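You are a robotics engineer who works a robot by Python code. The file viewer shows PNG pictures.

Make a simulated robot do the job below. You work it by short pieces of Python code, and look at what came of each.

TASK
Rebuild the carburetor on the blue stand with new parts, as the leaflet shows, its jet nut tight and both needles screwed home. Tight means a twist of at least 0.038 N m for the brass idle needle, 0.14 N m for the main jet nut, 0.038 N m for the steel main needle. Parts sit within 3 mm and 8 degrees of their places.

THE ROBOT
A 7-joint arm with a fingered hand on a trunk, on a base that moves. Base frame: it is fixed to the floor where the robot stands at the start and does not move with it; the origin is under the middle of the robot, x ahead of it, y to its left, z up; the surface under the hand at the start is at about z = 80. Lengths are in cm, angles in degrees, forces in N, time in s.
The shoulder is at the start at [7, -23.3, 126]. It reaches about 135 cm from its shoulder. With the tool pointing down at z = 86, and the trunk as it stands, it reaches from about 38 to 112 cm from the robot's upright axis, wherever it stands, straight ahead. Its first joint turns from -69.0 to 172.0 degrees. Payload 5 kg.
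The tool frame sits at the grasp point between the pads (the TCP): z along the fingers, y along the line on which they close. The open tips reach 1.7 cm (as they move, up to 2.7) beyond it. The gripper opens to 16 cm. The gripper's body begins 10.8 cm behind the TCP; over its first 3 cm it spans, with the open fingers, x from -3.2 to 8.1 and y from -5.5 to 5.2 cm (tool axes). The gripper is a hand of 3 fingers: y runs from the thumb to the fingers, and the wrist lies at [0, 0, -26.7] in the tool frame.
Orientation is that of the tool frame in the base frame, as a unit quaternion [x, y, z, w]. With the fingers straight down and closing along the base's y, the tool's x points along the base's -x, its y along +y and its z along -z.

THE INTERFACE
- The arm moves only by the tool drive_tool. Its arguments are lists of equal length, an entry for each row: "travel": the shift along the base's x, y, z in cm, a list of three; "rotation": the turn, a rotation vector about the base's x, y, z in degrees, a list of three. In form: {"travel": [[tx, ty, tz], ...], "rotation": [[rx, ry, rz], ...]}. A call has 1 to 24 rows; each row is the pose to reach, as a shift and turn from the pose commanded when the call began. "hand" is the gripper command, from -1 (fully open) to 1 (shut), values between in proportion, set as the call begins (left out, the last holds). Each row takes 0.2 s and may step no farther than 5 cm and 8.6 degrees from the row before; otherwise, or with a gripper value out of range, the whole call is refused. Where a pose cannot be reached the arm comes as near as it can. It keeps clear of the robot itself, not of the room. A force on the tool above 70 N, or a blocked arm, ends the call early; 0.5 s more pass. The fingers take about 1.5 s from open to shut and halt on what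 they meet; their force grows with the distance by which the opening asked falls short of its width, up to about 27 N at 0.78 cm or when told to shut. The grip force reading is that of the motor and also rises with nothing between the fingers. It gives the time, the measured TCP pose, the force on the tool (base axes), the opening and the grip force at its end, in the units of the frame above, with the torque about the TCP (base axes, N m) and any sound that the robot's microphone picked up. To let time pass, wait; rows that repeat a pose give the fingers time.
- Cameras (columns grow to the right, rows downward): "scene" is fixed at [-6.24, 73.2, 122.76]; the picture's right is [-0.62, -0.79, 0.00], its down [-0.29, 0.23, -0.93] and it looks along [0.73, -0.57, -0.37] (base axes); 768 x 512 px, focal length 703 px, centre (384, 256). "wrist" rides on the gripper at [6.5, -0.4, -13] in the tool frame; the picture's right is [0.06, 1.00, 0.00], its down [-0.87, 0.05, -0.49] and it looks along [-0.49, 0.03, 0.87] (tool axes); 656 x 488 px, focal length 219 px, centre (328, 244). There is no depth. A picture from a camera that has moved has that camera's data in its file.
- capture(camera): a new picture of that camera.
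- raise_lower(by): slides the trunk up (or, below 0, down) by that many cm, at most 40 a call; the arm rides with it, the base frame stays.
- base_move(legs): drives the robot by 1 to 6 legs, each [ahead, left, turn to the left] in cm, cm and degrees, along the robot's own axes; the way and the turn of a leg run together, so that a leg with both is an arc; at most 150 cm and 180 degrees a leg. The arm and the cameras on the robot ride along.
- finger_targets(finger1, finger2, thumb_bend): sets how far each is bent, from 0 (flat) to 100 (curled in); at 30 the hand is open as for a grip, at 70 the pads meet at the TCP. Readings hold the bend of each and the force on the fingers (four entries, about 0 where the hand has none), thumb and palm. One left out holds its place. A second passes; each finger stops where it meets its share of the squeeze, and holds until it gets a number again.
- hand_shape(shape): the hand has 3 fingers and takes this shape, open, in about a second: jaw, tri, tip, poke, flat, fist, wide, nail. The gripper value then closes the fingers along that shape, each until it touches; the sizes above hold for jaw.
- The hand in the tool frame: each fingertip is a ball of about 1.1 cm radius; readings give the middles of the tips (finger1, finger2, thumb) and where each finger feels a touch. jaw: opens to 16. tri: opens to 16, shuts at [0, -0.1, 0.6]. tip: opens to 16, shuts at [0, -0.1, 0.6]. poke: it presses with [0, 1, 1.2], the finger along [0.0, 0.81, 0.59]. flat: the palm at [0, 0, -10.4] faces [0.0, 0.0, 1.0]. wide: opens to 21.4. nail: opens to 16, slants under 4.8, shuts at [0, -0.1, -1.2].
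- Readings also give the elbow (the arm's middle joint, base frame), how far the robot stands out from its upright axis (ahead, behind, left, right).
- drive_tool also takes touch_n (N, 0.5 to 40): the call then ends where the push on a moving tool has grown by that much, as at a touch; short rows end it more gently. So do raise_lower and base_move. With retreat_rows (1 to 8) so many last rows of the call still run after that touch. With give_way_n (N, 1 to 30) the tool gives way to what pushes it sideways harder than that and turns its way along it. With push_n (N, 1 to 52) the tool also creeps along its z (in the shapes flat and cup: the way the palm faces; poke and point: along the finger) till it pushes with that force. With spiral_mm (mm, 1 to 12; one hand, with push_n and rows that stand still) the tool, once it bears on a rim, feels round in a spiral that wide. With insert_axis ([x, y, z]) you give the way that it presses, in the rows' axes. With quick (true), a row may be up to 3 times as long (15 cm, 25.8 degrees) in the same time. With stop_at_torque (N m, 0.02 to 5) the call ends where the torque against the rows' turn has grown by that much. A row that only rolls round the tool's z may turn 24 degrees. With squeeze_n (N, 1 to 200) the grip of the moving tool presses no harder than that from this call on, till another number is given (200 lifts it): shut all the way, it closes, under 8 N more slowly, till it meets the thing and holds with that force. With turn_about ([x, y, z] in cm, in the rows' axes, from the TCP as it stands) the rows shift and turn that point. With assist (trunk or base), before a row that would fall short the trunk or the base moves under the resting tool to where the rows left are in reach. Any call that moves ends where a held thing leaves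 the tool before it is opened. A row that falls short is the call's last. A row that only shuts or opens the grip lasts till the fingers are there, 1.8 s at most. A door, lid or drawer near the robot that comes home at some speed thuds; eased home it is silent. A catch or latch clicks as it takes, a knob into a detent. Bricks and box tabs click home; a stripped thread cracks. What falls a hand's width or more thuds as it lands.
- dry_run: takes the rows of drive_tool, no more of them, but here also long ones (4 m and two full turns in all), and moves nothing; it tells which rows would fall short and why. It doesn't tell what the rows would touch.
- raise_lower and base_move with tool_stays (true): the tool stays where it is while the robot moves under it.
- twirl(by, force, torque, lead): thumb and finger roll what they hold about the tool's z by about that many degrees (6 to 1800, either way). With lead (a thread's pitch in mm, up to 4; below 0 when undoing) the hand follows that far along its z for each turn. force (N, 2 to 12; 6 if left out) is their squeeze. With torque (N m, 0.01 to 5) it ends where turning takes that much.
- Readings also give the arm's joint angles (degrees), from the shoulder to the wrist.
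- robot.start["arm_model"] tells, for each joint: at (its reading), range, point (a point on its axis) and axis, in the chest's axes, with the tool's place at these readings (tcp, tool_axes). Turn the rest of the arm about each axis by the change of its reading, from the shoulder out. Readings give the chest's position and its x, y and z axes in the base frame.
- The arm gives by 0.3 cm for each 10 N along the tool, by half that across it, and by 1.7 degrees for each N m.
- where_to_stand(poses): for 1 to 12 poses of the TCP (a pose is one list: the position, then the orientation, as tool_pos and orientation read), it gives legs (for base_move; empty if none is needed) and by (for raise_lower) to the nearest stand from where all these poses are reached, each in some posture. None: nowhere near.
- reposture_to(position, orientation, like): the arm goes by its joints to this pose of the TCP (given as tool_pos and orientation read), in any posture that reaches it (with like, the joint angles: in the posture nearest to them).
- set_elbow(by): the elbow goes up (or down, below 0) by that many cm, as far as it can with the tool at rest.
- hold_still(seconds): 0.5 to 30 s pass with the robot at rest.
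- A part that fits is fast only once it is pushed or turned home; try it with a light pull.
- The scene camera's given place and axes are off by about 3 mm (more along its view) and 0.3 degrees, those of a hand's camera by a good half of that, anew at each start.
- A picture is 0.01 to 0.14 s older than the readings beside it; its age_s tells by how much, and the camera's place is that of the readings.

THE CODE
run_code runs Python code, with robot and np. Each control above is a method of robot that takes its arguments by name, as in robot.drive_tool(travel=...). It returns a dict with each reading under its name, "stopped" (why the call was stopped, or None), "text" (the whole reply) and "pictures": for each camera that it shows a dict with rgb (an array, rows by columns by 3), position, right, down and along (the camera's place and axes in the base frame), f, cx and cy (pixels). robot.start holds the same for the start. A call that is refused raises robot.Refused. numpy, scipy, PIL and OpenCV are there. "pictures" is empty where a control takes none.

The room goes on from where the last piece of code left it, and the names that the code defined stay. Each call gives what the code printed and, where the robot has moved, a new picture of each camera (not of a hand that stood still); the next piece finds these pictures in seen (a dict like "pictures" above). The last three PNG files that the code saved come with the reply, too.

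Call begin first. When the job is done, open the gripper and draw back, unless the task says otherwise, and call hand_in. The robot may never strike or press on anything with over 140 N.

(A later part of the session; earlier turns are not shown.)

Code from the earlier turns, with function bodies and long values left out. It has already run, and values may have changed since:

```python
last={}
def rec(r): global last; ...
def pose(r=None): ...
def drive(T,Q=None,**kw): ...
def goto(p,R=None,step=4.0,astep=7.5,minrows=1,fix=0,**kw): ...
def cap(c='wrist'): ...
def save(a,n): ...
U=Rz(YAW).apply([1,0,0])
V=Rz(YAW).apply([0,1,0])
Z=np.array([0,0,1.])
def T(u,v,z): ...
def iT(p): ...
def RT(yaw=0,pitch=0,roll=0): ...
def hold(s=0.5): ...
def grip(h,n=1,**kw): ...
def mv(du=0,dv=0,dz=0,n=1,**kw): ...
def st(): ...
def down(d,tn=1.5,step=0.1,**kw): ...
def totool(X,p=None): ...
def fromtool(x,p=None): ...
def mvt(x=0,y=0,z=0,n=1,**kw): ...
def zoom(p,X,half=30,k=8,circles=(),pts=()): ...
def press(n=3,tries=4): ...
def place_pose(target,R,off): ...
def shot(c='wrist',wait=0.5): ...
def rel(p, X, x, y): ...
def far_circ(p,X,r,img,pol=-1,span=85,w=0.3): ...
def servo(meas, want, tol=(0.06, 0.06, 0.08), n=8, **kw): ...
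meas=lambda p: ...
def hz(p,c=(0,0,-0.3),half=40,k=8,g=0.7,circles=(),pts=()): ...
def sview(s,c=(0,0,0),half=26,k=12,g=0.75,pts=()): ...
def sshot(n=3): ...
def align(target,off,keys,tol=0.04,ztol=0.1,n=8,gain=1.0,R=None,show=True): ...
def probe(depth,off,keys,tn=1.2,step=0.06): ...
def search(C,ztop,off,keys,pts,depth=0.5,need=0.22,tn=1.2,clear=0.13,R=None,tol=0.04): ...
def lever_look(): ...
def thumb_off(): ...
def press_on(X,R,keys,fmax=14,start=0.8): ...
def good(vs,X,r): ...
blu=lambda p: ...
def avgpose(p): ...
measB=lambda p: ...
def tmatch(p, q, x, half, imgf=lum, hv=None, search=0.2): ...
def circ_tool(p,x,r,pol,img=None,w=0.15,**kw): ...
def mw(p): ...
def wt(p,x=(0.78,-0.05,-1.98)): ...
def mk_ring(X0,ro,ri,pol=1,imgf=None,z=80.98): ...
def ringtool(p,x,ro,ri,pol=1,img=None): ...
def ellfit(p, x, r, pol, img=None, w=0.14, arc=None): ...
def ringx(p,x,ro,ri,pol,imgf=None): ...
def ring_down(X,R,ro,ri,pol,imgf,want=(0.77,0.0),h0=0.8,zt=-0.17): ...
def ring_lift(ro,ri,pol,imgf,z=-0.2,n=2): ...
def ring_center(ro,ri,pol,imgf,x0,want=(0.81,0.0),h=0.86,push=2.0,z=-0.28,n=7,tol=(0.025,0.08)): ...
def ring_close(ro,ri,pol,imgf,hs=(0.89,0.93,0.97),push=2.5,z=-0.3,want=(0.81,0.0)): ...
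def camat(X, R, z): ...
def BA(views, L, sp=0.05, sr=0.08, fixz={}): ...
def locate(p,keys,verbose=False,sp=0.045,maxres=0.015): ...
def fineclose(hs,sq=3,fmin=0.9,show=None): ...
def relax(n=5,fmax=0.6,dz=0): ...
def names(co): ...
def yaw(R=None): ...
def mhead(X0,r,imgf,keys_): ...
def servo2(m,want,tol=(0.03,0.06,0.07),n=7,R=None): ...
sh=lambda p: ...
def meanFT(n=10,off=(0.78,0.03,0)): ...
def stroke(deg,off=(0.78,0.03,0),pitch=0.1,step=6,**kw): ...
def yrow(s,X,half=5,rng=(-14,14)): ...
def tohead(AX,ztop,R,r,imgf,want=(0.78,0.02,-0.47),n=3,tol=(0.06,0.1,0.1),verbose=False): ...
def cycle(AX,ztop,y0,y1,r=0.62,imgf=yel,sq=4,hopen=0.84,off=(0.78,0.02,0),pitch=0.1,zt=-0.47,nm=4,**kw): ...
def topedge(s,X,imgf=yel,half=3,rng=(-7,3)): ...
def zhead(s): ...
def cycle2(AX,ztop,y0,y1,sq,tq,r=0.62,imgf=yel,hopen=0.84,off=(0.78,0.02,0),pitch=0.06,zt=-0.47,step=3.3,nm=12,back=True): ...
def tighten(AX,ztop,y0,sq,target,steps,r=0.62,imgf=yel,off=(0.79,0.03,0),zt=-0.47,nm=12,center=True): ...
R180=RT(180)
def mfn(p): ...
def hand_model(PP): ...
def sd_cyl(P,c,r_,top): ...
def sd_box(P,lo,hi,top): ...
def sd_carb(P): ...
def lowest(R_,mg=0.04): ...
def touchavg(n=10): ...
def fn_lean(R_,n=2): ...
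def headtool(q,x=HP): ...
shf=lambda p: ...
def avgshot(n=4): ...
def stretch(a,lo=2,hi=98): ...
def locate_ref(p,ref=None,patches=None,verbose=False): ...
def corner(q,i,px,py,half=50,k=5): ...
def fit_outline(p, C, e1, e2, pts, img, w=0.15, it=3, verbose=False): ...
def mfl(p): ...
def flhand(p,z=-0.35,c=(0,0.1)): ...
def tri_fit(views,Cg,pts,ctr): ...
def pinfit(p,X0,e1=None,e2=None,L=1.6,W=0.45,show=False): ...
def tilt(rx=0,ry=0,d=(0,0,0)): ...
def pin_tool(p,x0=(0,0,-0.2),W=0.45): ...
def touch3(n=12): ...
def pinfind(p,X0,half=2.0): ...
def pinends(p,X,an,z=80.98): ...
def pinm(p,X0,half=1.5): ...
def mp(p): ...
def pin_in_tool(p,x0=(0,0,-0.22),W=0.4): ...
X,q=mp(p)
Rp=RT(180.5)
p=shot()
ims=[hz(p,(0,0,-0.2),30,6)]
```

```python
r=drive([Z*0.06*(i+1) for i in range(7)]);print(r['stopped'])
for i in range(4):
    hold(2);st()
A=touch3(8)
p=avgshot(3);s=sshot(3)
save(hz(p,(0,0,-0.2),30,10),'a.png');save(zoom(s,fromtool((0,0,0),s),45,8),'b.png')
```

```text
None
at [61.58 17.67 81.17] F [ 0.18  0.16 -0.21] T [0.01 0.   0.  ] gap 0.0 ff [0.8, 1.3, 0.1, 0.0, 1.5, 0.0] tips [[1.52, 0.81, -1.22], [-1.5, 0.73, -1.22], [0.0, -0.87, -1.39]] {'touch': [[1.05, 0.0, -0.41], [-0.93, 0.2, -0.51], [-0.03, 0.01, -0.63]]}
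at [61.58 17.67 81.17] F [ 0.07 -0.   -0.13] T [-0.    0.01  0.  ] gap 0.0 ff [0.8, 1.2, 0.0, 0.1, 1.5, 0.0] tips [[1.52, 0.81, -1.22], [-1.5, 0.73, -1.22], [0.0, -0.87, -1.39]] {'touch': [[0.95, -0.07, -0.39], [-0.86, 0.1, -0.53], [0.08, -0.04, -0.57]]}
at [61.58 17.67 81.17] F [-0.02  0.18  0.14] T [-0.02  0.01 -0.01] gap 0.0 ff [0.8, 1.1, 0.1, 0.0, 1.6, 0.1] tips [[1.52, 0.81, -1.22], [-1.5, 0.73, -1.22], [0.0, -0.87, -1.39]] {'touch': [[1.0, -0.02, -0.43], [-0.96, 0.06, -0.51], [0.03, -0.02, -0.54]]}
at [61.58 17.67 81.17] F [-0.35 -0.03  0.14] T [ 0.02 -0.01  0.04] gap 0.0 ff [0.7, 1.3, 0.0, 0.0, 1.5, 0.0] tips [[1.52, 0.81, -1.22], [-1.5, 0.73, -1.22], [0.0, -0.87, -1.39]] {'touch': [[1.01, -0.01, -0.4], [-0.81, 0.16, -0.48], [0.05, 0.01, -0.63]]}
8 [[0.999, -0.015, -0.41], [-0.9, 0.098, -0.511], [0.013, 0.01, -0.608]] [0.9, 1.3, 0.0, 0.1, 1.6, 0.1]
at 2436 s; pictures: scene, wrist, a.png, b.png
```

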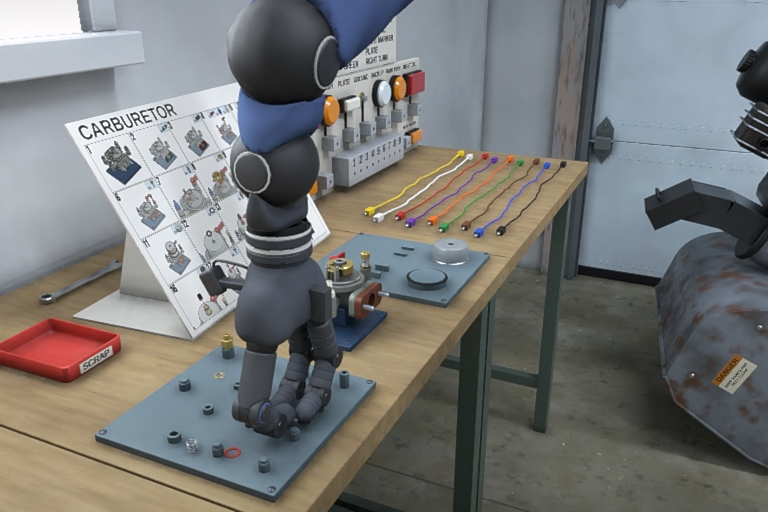

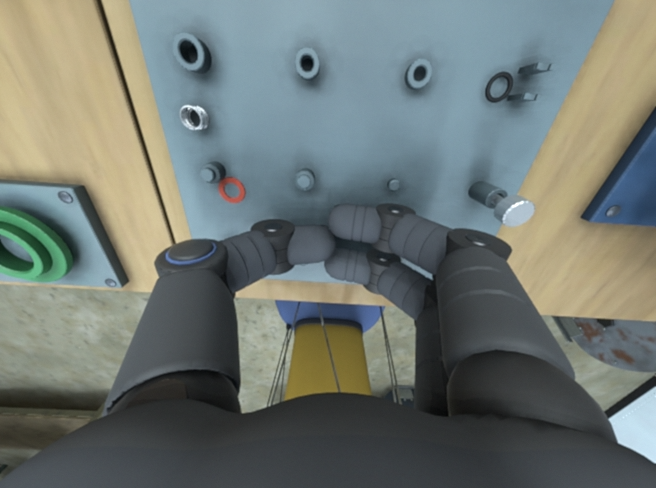

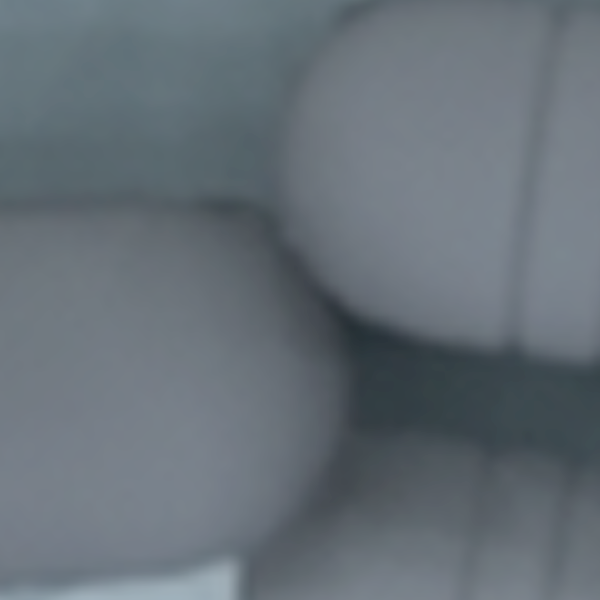

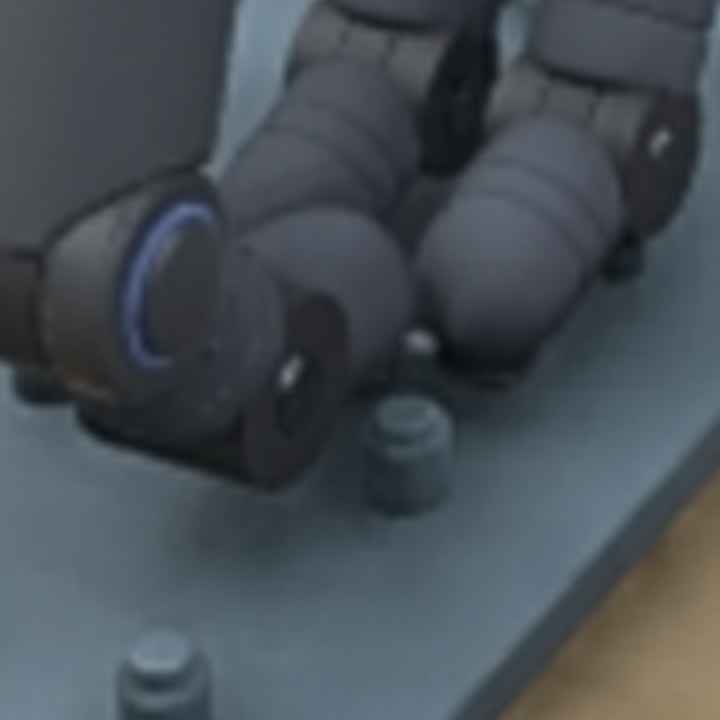

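```python
goto(T(62.45,17.0,81.3),R180,step=0.15,astep=1);hold(0.5);st()
r=down(0.8,tn=1.2,step=0.05);hold(0.5);st()
mv(dz=0.15);hold(0.5);st();A=touch3(8)
grip(0.955,n=1);p1=dict(cap());print(last['text'][:300])
p=avgshot(2);st();print(pin_in_tool(p,(0,0,-0.1),0.6))
save(np.hstack([hz(p,(0,0,-0.2),30,10)]),'a.png')
```

```text
at [62.56 16.94 81.23] F [-0.37  0.09 -0.14] T [-0.01  0.    0.03] gap 0.0 ff [0.9, 1.2, 0.1, 0.0, 1.5, 0.0] tips [[1.52, 0.81, -1.22], [-1.5, 0.73, -1.22], [0.0, -0.87, -1.39]] {'touch': [[1.02, -0.01, -0.45], [-0.91, 0.1, -0.47], [-0.02, -0.05, -0.56]]}
at [62.48 16.94 80.73] F [0.05 0.06 0.78] T [-0.04  0.06 -0.02] gap 0.0 ff [1.0, 2.3, 0.1, 0.0, 1.8, 0.0] tips [[1.52, 0.81, -1.22], [-1.5, 0.73, -1.22], [0.0, -0.87, -1.39]] {'touch': [[1.02, -0.02, -0.43], [-1.09, 0.31, -0.46], [-0.03, -0.07, -0.57]]}
at [62.42 17.   80.83] F [ 0.27  0.45 -0.18] T [-0.    0.01 -0.01] gap 0.0 ff [0.8, 1.5, 0.0, 0.0, 2.0, 0.0] tips [[1.52, 0.81, -1.22], [-1.5, 0.73, -1.22], [0.0, -0.87, -1.39]] {'touch': [[1.19, 0.01, -0.56], [-0.87, 0.15, -0.53], [0.06, -0.13, -0.47]]}
8 [[1.108, -0.001, -0.519], [-0.911, 0.1, -0.495], [0.115, -0.09, -0.495]] [0.8, 1.5, 0.0, 0.0, 2.0, 0.0]
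time: 2447.9
tool_pos: [47.9, 43.49, 80.83]
orientation: [0.972, 0.234, 0.002, 0.002]
wrist_force: [-0.3, 0.3, -0.1]
mean force: [0.19, -0.35, 0.33]
torque: [0.02, 0.02, 0.0]
finger_gap: 0.33
gripper_force: 0.0
shape: nail
bend: [74.0, 74.0, 85.0]
finger forces: [0.0, 0.0, 0.0, 0.1, 0.1, 0.0]
finger
at [62.42 17.   80.83] F [-0.04  0.17  0.3 ] T [ 0.02 -0.01  0.  ] gap 0.37 ff [0.0, 0.0, 0.0, 0.0, 0.0, 0.0] tips [[1.63, 1.17, -1.25], [-1.53, 1.19, -1.24], [0.0, -1.37, -1.38]] 
(array([ 0.13,  0.1 , -0.1 ]), np.float64(-11.9), np.float64(2.25))
at 2448 s; pictures: scene, wrist, a.png
```

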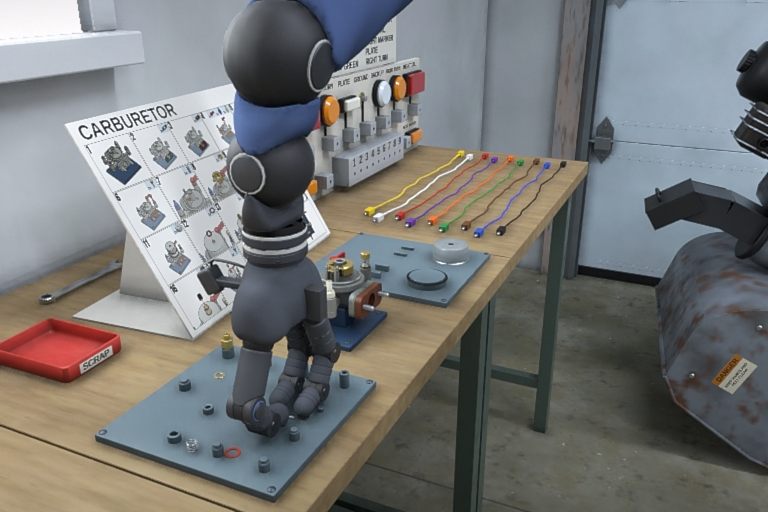

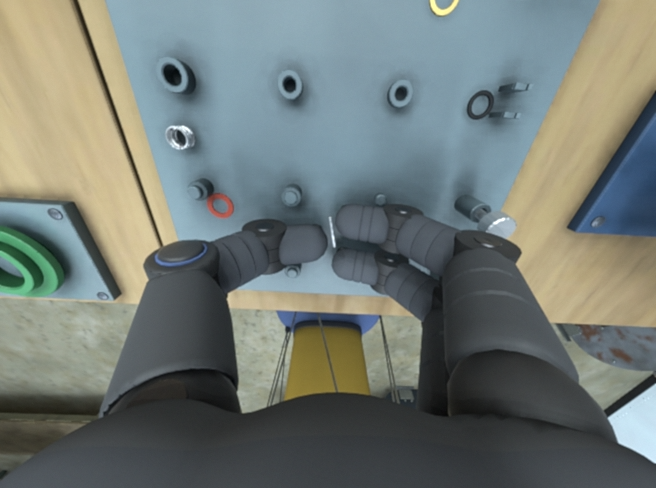

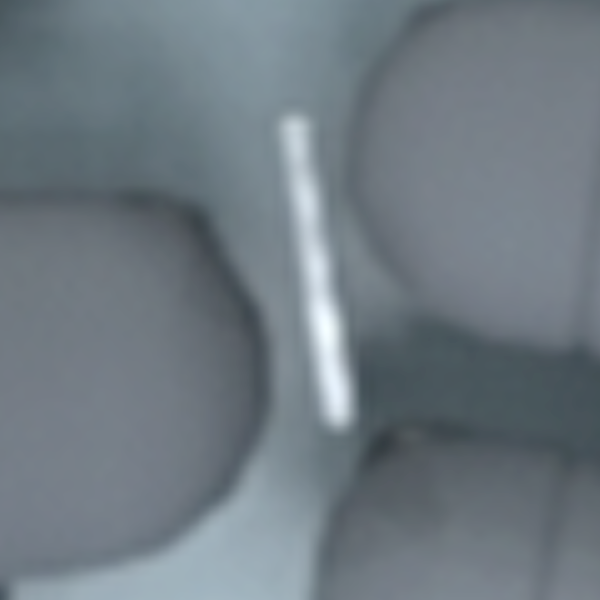

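```python
grip(0.85,n=3);mv(dz=3,n=3)
def ft(**kw):
    r=rec(robot.finger_targets(**kw));print(kw,'bend',r['bend'],'tips',r['fingertips'],'ff',r['finger forces'],r.get('shape'));return r
for h in [0.9,0.955,1.0]:
    grip(h,n=3,squeeze_n=4);hold(1);print(h,last['bend'],last['fingertips'])
b=list(last['bend'])
ft(finger1=b[0],finger2=b[1],thumb_bend=b[2])
ft(finger1=b[0]-1,finger2=b[1]-1)
ft(finger1=b[0]-2,finger2=b[1]-2)
ft(thumb_bend=b[2]-3)
ft(thumb_bend=b[2]-6)
```

```text
0.9 [73.0, 73.0, 60.0] [[1.57, 1.39, -1.25], [-1.5, 1.54, -1.23], [-0.01, -1.56, -1.25]]
0.955 [73.0, 74.0, 61.0] [[1.53, 1.34, -1.13], [-1.6, 1.19, -1.12], [-0.02, -1.4, -1.3]]
1.0 [76.0, 76.0, 84.0] [[1.48, 0.7, -1.34], [-1.41, 0.73, -1.21], [0.01, -0.8, -1.41]]
{'finger1': 76.0, 'finger2': 76.0, 'thumb_bend': 84.0} bend [75.0, 75.0, 82.0] tips [[1.44, 0.58, -1.02], [-1.43, 0.62, -0.98], [-0.02, -0.63, -1.33]] ff [0.0, 0.0, 0.0, 0.1, 0.0, 0.0] fingers
{'finger1': 75.0, 'finger2': 75.0} bend [75.0, 75.0, 79.0] tips [[1.46, 0.64, -0.65], [-1.49, 0.63, -0.78], [0.02, -0.59, -1.05]] ff [0.0, 0.0, 0.1, 0.0, 0.0, 0.1] fingers
{'finger1': 74.0, 'finger2': 74.0} bend [74.0, 74.0, 76.0] tips [[1.48, 0.67, -0.52], [-1.44, 0.62, -0.46], [-0.02, -0.62, -0.87]] ff [0.0, 0.1, 0.0, 0.0, 0.1, 0.0] fingers
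{'thumb_bend': 81.0} bend [74.0, 74.0, 67.0] tips [[1.49, 0.63, -0.32], [-1.49, 0.61, -0.31], [-0.06, -0.54, -0.73]] ff [0.0, 0.1, 0.0, 0.0, 0.0, 0.0] fingers
{'thumb_bend': 78.0} bend [73.0, 73.0, 75.0] tips [[1.44, 0.68, 0.0], [-1.55, 0.6, -0.07], [0.01, -0.55, -0.44]] ff [0.1, 0.0, 0.0, 0.0, 0.0, 0.1] fingers
at 2463 s; pictures: scene, wrist
```

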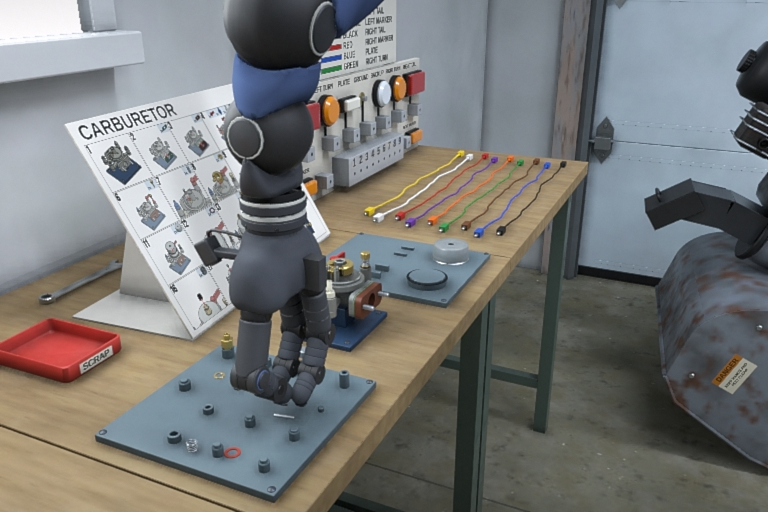

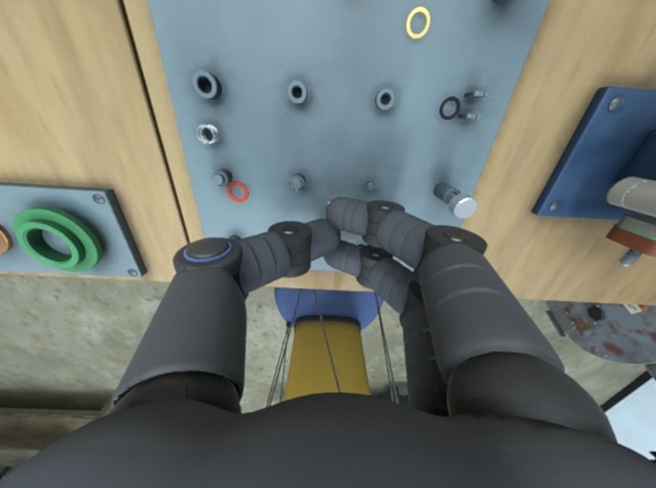

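```python
goto(T(62.45,17.0,90),R180,step=2)
rec(robot.hand_shape(shape='nail'));grip(0.86,n=6,squeeze_n=4);st()
goto(T(62.45,17.0,83),R180,step=2);p=avgpose(avgshot(2))
X,an,L_=pinm(p,T(62.5,16.9,81));print(iT(X),an,L_)
PIN=X.copy();Rp=RT(180+an-3)
goto(place_pose(PIN+Z*0.4,Rp,[0,-0.05,0]),Rp,step=0.4,astep=3,touch_n=1.5)
q,e=servo2(mp,[0.0,-0.05,0.1],tol=(0.035,0.07,0.12),n=8,R=Rp)
r=down(0.8,tn=1.5,step=0.05);p=avgshot(2);st();print(pin_in_tool(p,(0,-0.05,-0.22)),iT(pose()[1].apply([0,0,1]))*57.3)
save(hz(p,(0,0,-0.2),30,10),'a.png')
```

```text
at [62.38 16.94 90.06] F [0.08 0.05 0.04] T [ 0.   -0.01 -0.02] gap 1.09 ff [0.0, 0.0, 0.0, 0.0, 0.1, 0.0] tips [[1.52, 1.55, -1.13], [-1.52, 1.65, -1.26], [-0.02, -1.87, -1.29]] 
[62.58 16.79 80.98] 11.916284381162605 2.1798866210562937
    [62.53 16.85 80.98] 12.4 2.28
  e [0.04 0.1  0.28]
    [62.53 16.79 80.98] 12.4 2.31
  e [-0.05 -0.03  0.04]
    [62.52 16.79 80.98] 12.4 2.31
  e [-0.05 -0.03  0.04]
    [62.56 16.84 80.98] 12.2 2.21
  e [ 0.08  0.05 -0.12]
    [62.46 16.81 80.98] 12.0 2.23
  e [-0.04 -0.04  0.15]
    [62.49 16.79 80.98] 12.6 2.31
  e [ 0.01 -0.04 -0.05]
at [62.49 16.81 80.88] F [0.11 0.59 0.64] T [-0.02  0.01  0.  ] gap 1.09 ff [0.8, 0.1, 0.0, 0.1, 0.0, 0.1] tips [[1.56, 1.64, -1.12], [-1.52, 1.65, -1.26], [-0.02, -1.87, -1.29]] {'touch': [[1.87, 2.76, -0.49], None, None]}
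(array([ 0.14, -0.03, -0.22]), np.float64(-2.9), np.float64(2.24)) [ -0.1    0.13 -57.3 ]
at 2480 s; pictures: scene, wrist, a.png
```

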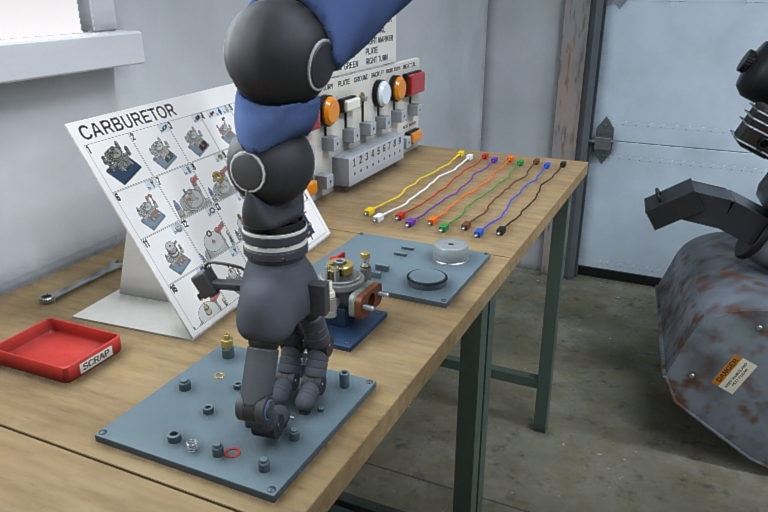

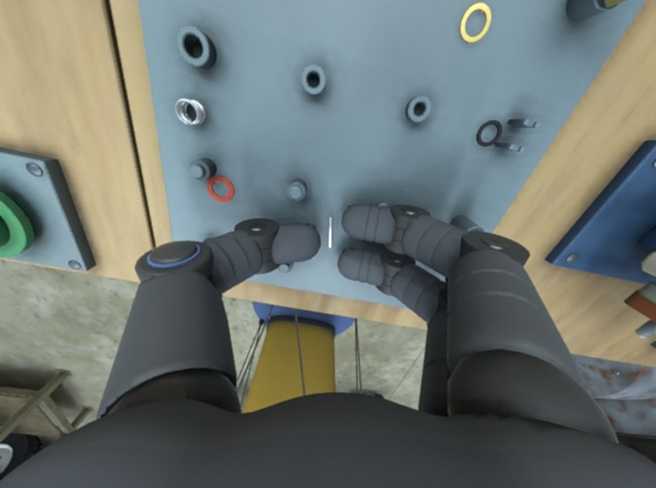

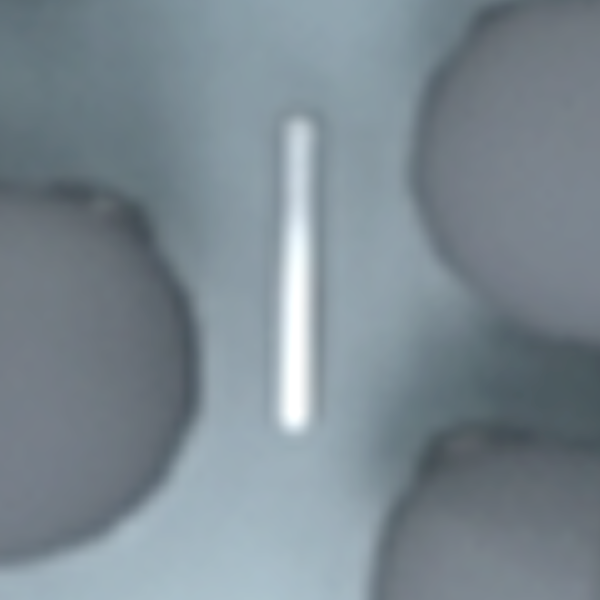

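```python
mv(dz=0.25,n=2);Rp=RT(184);grip(0.925,n=3)
def pin_settle(Rp,want=(0.0,-0.05),n=4):
    for it in range(n):
        r=down(0.6,tn=1.4,step=0.05);p=avgshot(2);st();x,an,L_=pin_in_tool(p,(want[0],want[1],-0.22));print('   pin',x,an,L_)
        e=x[:2]-np.array(want)
        if max(last['finger forces'])<0.35: continue
        if abs(e[0])<0.04 and abs(e[1])<0.12: break
        mv(dz=0.2);mvt(e[0],e[1],0)
    return p
q,e=servo2(mp,[0.0,-0.05,0.05],tol=(0.05,0.07,0.12),n=5,R=Rp)
p=pin_settle(Rp)
save(hz(p,(0,0,-0.2),30,10),'a.png')
```

```text
[61.99 16.74 80.98] 11.8 1.43
  e [-0.52  0.04  0.09]
    [62.46 16.77 80.98] 11.7 2.24
  e [ 0.56 -0.14  0.04]
    [62.58 16.86 80.98] 12.0 2.25
  e [ 0.02  0.04 -0.07]
at [62.55 16.79 80.69] F [0.12 0.31 1.08] T [ 0.    0.01 -0.02] gap 0.63 ff [0.1, 0.6, 0.1, 0.1, 0.6, 0.0] tips [[1.47, 1.28, -1.21], [-1.53, 1.37, -1.25], [-0.05, -1.47, -1.32]] {'touch': [None, [-1.53, 1.22, -0.07], [-0.01, -1.52, -0.08]]}
   pin [-0.02  0.04 -0.22] -7.7 2.31
at 2488 s; pictures: scene, wrist, a.png
```

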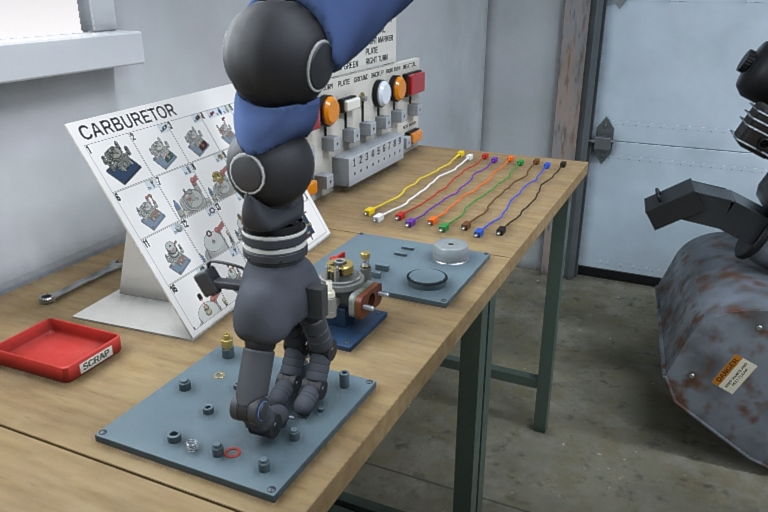

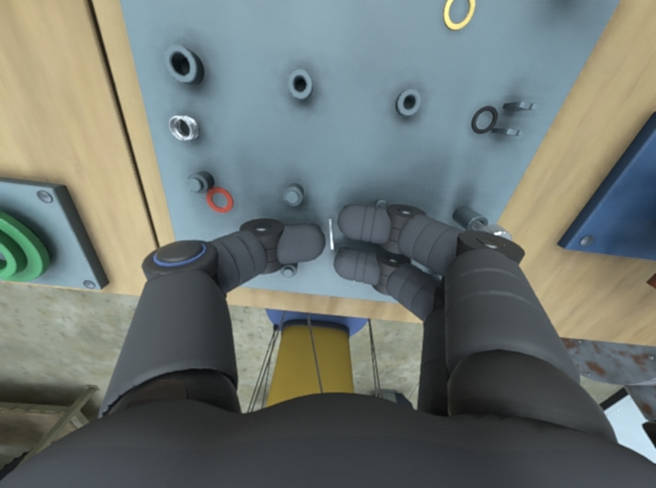

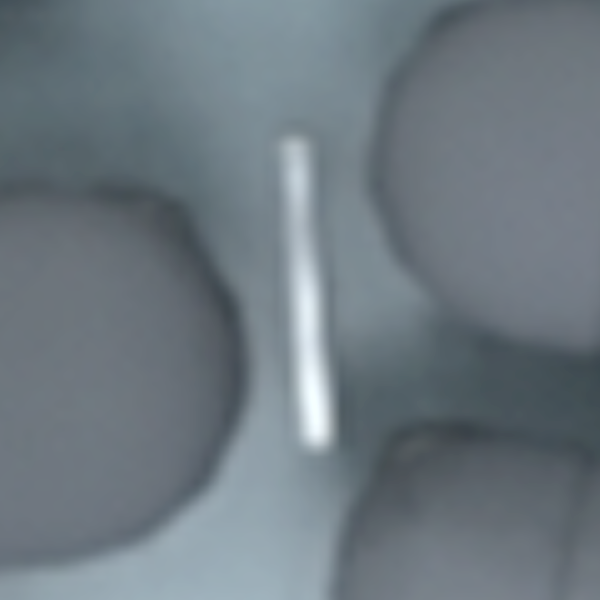

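```python
mv(dz=-0.04);hold(0.5);st()
grip(1.0,n=3,squeeze_n=4);hold(1.5);st()
r=drive([Z*0.06*(i+1) for i in range(7)]);print(r['stopped'])
for i in range(3):
    hold(2);st()
A=touch3(10)
p=avgshot(3);s=sshot(3)
save(hz(p,(0,0,-0.2),30,10),'a.png');save(zoom(s,fromtool((0,0,0),s),45,8),'b.png')
```

```text
at [62.54 16.77 80.67] F [0.29 0.2  0.69] T [ 0.04  0.01 -0.02] gap 0.65 ff [0.0, 0.5, 0.0, 0.0, 0.0, 0.0] tips [[1.47, 1.28, -1.21], [-1.5, 1.33, -1.24], [0.01, -1.52, -1.48]] {'touch': [None, [-1.56, 1.28, -0.13], None]}
at [62.55 16.78 80.66] F [ 0.37 -0.07  0.13] T [-0.02  0.01  0.01] gap 0.04 ff [0.0, 0.1, 0.0, 0.0, 0.0, 0.0] tips [[1.55, 0.7, -1.31], [-1.51, 0.58, -1.3], [0.06, -0.85, -1.39]] 
None
at [62.55 16.76 81.24] F [ 0.06 -0.02  0.15] T [-0.03  0.01  0.  ] gap 0.04 ff [0.1, 0.0, 0.1, 0.0, 0.0, 0.0] tips [[1.55, 0.7, -1.31], [-1.51, 0.58, -1.3], [0.06, -0.85, -1.39]] 
at [62.55 16.76 81.24] F [-0.07  0.22  0.13] T [-0.01 -0.    0.01] gap 0.04 ff [0.0, 0.0, 0.0, 0.0, 0.1, 0.1] tips [[1.55, 0.7, -1.31], [-1.51, 0.58, -1.3], [0.06, -0.85, -1.39]] 
at [62.55 16.76 81.24] F [ 0.17 -0.17  0.06] T [ 0.02 -0.01  0.03] gap 0.04 ff [0.0, 0.0, 0.0, 0.0, 0.0, 0.0] tips [[1.55, 0.7, -1.31], [-1.51, 0.58, -1.3], [0.06, -0.85, -1.39]] 
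no touch [0.0, 0.0, 0.1, 0.0, 0.1, 0.0]
at 2505 s; pictures: scene, wrist, a.png, b.png
```

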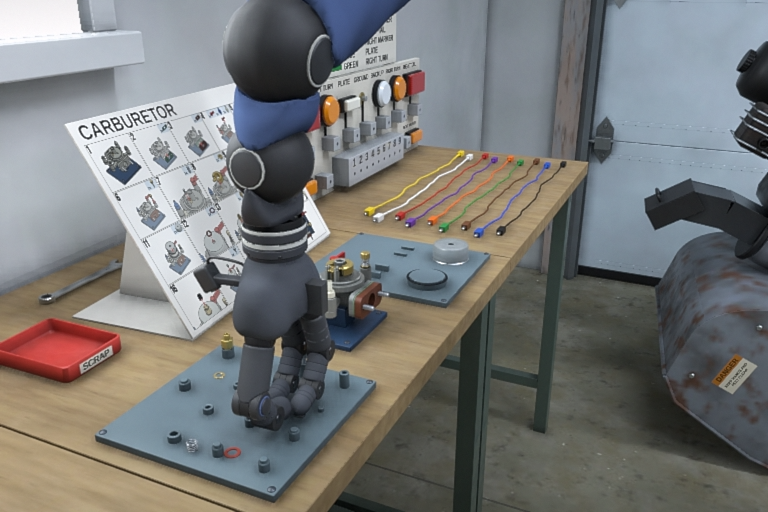

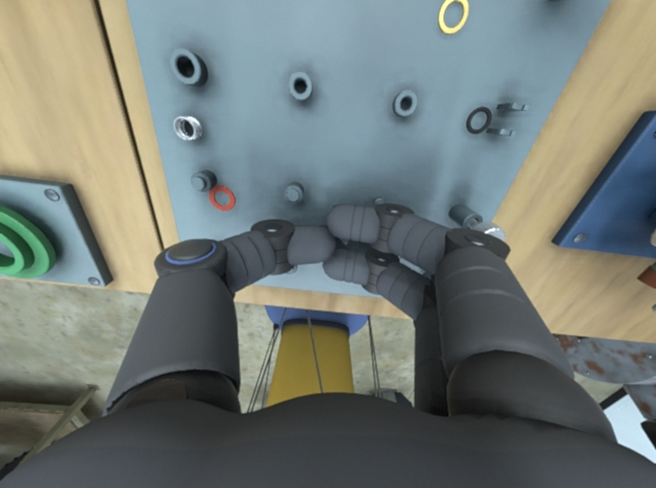

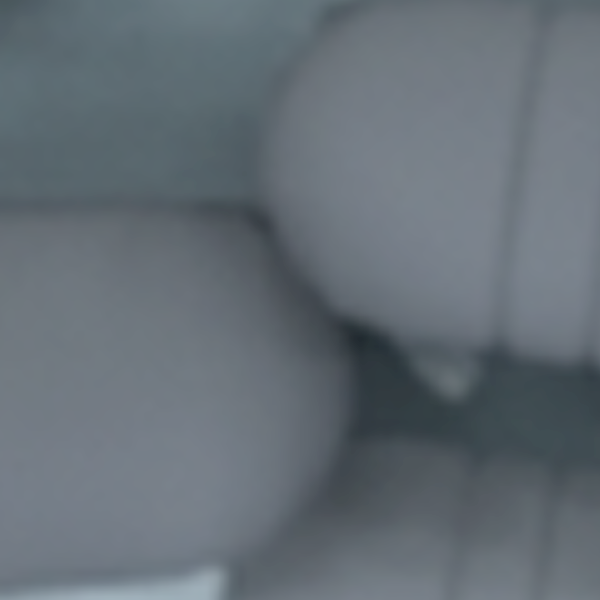

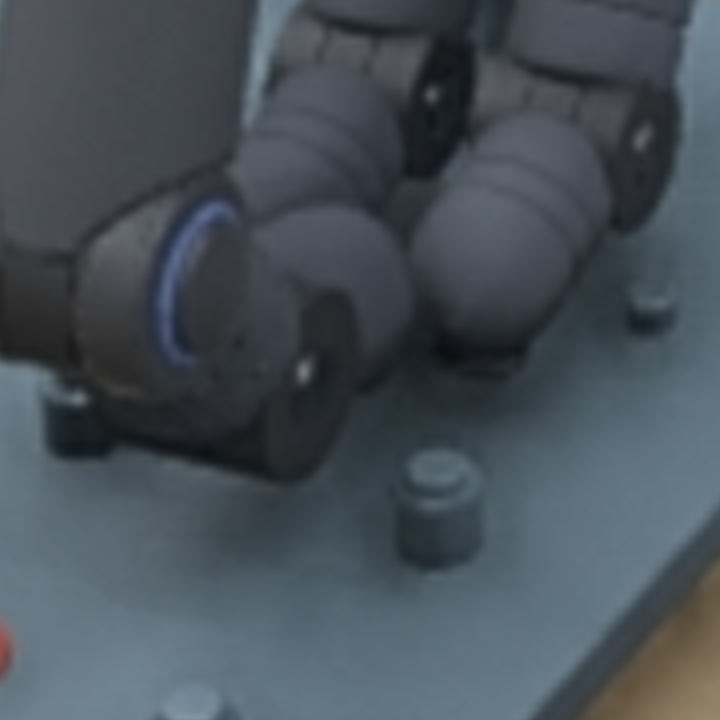

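```python
mv(dz=1.2,n=2);grip(0.75,n=3);p=avgpose(avgshot(3))
X,an,L_=pinm(p,PIN,1.8);print(iT(X),an,L_,totool(X,p))
save(hz(p,(0,0,1.3),45,8),'a.png')
```

```text
[62.5  16.15 80.98] 38.046912383439384 2.221757580162834 [-0.02  0.59  1.48]
at 2508 s; pictures: scene, wrist, a.png
```

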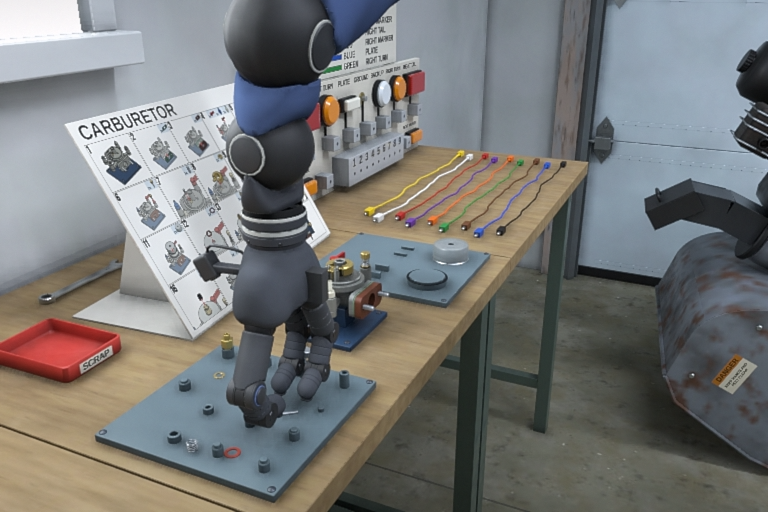

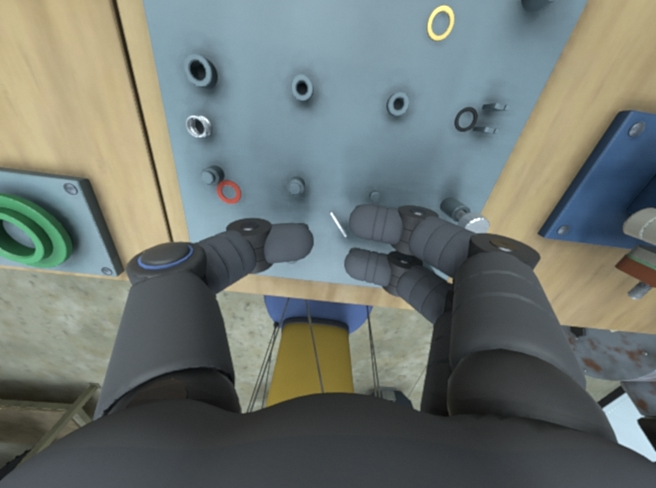

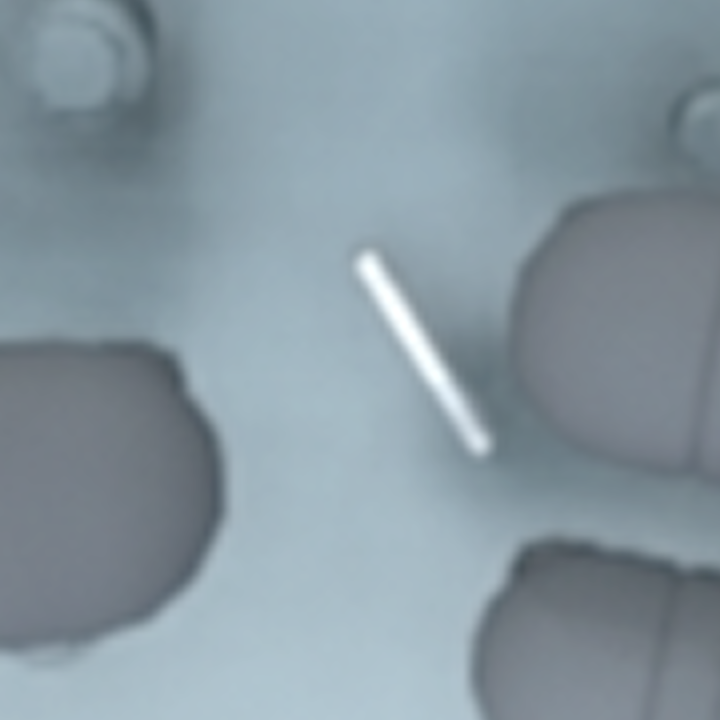

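```python
PIN=X.copy();Rp=RT(180+an)
mv(dz=1.0,n=2);grip(0.42,n=5);st();ty=last['fingertips'][0][1]
want=[0,ty-1.2,0.1]
goto(place_pose(PIN+Z*2.5,Rp,[0,want[1],0]),Rp,step=0.8,astep=4)
goto(place_pose(PIN+Z*0.45,Rp,[0,want[1],0]),Rp,step=0.3,touch_n=1.2);st()
q,e=servo2(mp,want,tol=(0.06,0.08,0.12),n=4,R=Rp)
r=down(0.6,tn=1.4,step=0.05);p=avgshot(2);st();print(pin_in_tool(p,(0,want[1],-0.1)))
save(hz(p,(0,0,-0.2),80,5),'a.png')
```

```text
at [62.56 16.97 83.39] F [-0.22 -0.09 -0.18] T [-0.01 -0.    0.02] gap 4.7 ff [0.0, 0.0, 0.0, 0.0, 0.1, 0.0] tips [[1.49, 3.33, -1.09], [-1.54, 3.35, -1.09], [0.01, -3.45, -1.24]] 
at [61.16 17.86 81.29] F [-1.79  0.46  0.3 ] T [-0.02  0.01  0.01] gap 4.7 ff [0.0, 0.1, 0.0, 0.0, 0.0, 0.1] tips [[1.49, 3.33, -1.09], [-1.54, 3.35, -1.09], [0.01, -3.45, -1.24]] 
    [62.56 16.15 80.98] 38.6 2.19
  e [0.12 0.12 0.22]
    [62.63 16.11 80.98] 38.4 2.18
  e [ 0.04 -0.   -0.  ]
at [61.26 17.8  80.95] F [-0.96  1.75  1.51] T [0.05 0.02 0.02] gap 4.71 ff [0.0, 0.1, 0.1, 0.0, 2.0, 0.0] tips [[1.49, 3.33, -1.09], [-1.54, 3.35, -1.09], [-0.02, -3.48, -1.21]] {'touch': [None, None, [-0.08, -2.55, -0.86]]}
(array([ 0.04,  2.19, -0.1 ]), np.float64(-0.5), np.float64(2.19))
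at 2519 s; pictures: scene, wrist, a.png
```

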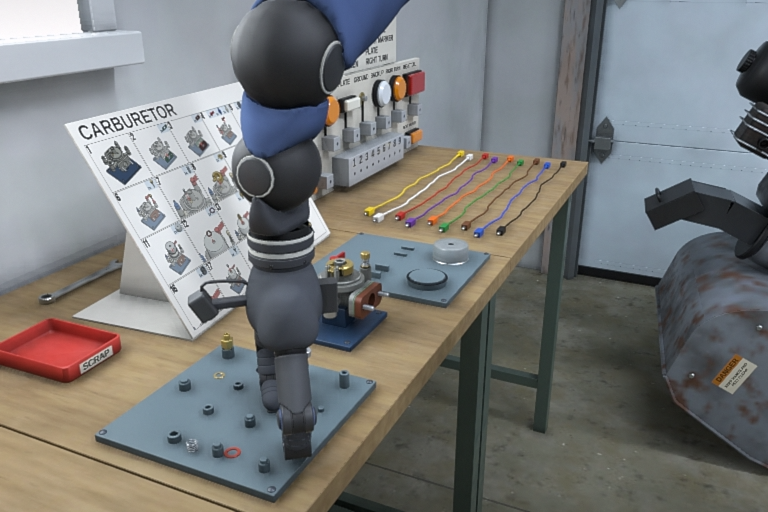

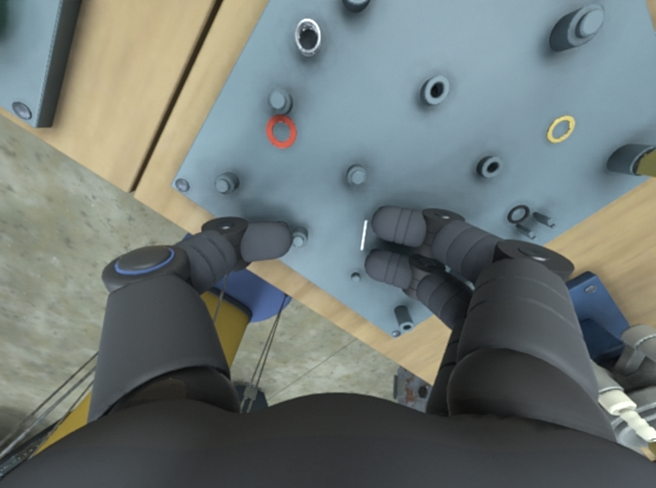

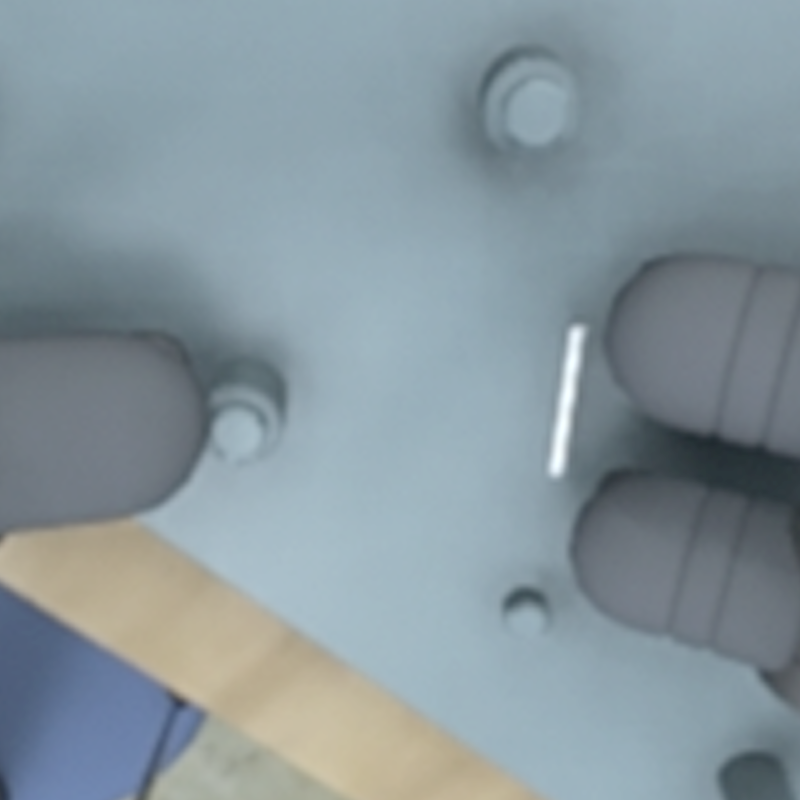

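```python
mvt(0,-0.22,0);r=down(0.4,tn=1.2,step=0.04);hold(0.5);st()
dy=-pose()[1].apply([0,1,0]);dy[2]=0
r=drive([dy*0.05*(i+1) for i in range(15)]);p=avgshot(2);st();print(pin_in_tool(p,(0,2.4,-0.1)))
save(hz(p,(0,0,-0.2),80,5),'a.png')
mvt(0,0.1,0);mv(dz=2.0,n=4);p=avgpose(avgshot(2));X,an,L_=pinm(p,T(62.2,16.6,81),1.6);print(iT(X),an,L_)
```

```text
at [61.23 17.97 81.03] F [ 0.23 -0.07  1.07] T [-0.01  0.03  0.  ] gap 4.71 ff [0.1, 0.0, 0.1, 0.1, 0.7, 0.0] tips [[1.49, 3.33, -1.09], [-1.54, 3.35, -1.09], [0.04, -3.64, -1.27]] {'touch': [None, None, [-0.25, -2.81, -0.03]]}
at [60.62 18.57 80.93] F [ 0.35 -0.15 -0.01] T [ 0.04  0.   -0.02] gap 4.71 ff [0.1, 0.0, 0.0, 0.0, 0.0, 0.1] tips [[1.49, 3.33, -1.09], [-1.54, 3.35, -1.09], [0.0, -3.58, -1.24]] 
(array([-0.16,  2.62, -0.1 ]), np.float64(-0.7), np.float64(1.87))
[62.37 16.52 80.98] 38.111619604252894 2.1834927361354
at 2526 s; pictures: scene, wrist, a.png
```

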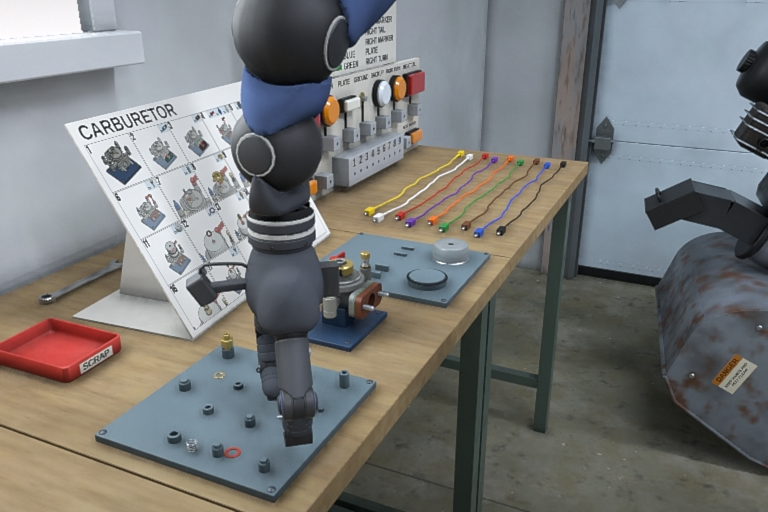

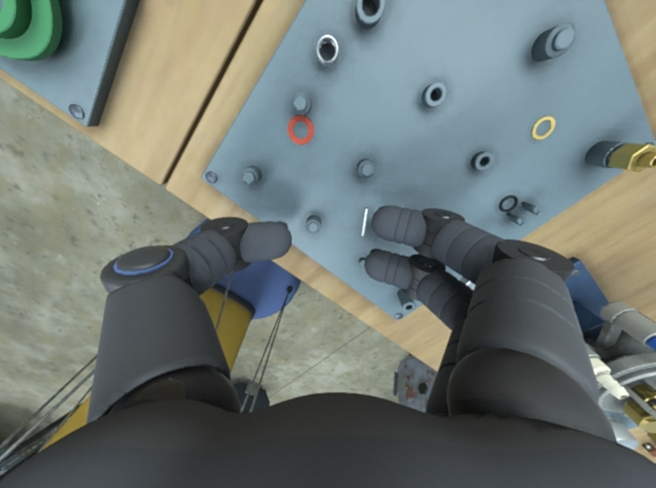

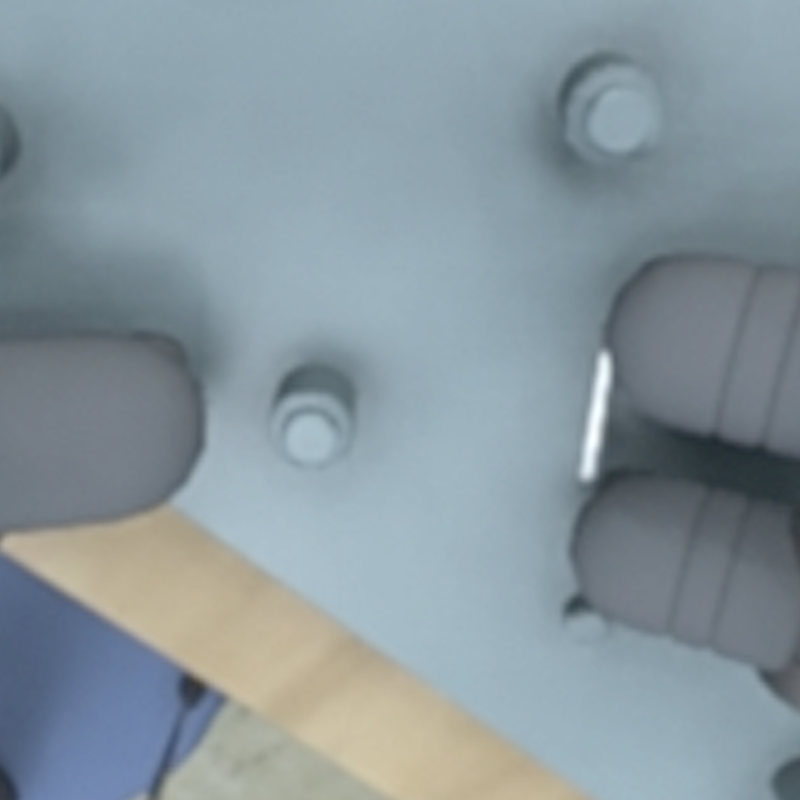

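```python
PIN=X.copy();Rp=RT(179)
mv(dz=0.5);grip(0.82,n=5)
goto(T(62.5,16.6,83.2),Rp,step=0.6,astep=4);goto(T(62.5,16.6,81.25),Rp,step=0.4,touch_n=2)
q,e=servo2(mp,[-0.25,0.1,0.1],tol=(0.06,0.08,0.12),n=5,R=Rp)
r=down(0.8,tn=1.8,step=0.05);p=shot();st();ims=[hz(p,(0,0,-0.2),36,5)]
for h in [0.865,0.91,0.957]:
    grip(h,n=3,squeeze_n=3);hold(0.5);p=shot();print(h,end=' ');st()
    ims.append(hz(p,(0,0,-0.2),36,5))
    if max(last['finger forces'])<0.5: 
        r=down(0.3,tn=1.0,step=0.04);hold(0.5);print('   ',end='');st()
grip(0.86,n=3);mv(dz=0.4,n=2);p=avgpose(avgshot(2));ims.append(hz(p,(0,0,-0.2),36,5))
X,an,L_=pinm(p,PIN,1.6);print(iT(X),an,L_,totool(X,p))
save(np.hstack(ims),'a.png')
```

```text
[62.23 16.57 80.98] 38.2 2.16
  e [0.13 0.01 0.02]
    [62.26 16.55 80.98] 38.2 2.19
  e [ 0.02  0.03 -0.07]
at [62.55 16.67 80.82] F [-0.84  0.01  2.12] T [-0.03 -0.02  0.01] gap 1.44 ff [1.0, 0.4, 0.1, 0.0, 0.0, 0.1] tips [[1.61, 1.76, -1.18], [-1.57, 1.77, -1.29], [0.03, -1.83, -1.32]] {'touch': [[1.84, 2.13, -0.38], [-1.53, 1.82, -0.14], None]}
0.865 at [62.55 16.67 80.79] F [ 0.2  -0.11  0.31] T [-0.01 -0.03  0.01] gap 1.16 ff [0.0, 0.2, 0.1, 0.0, 0.1, 0.0] tips [[1.48, 1.59, -1.15], [-1.5, 1.62, -1.22], [-0.02, -1.71, -1.35]] 
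   at [62.55 16.67 80.8 ] F [ 0.56 -0.08  1.38] T [-0.02  0.01  0.  ] gap 1.1 ff [0.1, 1.4, 0.0, 0.1, 0.0, 0.1] tips [[1.48, 1.59, -1.15], [-1.48, 1.48, -1.23], [-0.02, -1.71, -1.35]] {'touch': [None, [-1.53, 1.49, -0.09], None]}
0.91 at [62.51 16.59 80.72] F [-0.19  0.2   0.49] T [0.   0.03 0.01] gap 0.7 ff [0.2, 0.3, 0.1, 0.0, 0.0, 0.0] tips [[1.5, 1.45, -1.22], [-1.48, 1.41, -1.23], [0.05, -1.53, -1.42]] 
   at [62.55 16.58 80.74] F [ 0.06 -0.2   1.03] T [-0.04  0.03 -0.02] gap 0.65 ff [0.0, 0.4, 0.0, 0.0, 0.8, 0.0] tips [[1.5, 1.45, -1.22], [-1.43, 1.3, -1.23], [0.01, -1.46, -1.33]] {'touch': [None, [-1.46, 1.29, -0.22], [0.0, -1.53, -0.14]]}
0.957 at [62.51 16.56 80.77] F [-0.04  0.27  1.82] T [-0.01 -0.02  0.03] gap 0.4 ff [0.6, 1.3, 0.0, 0.0, 0.2, 0.0] tips [[1.52, 1.21, -1.19], [-1.52, 1.2, -1.23], [0.04, -1.35, -1.24]] {'touch': [[1.51, 1.22, -0.1], [-1.55, 1.22, -0.05], None]}
[62.24 16.7  80.98] 15.399817903218247 2.203751985751939 [-0.34 -0.1   0.24]
at 2551 s; pictures: scene, wrist, a.png
```

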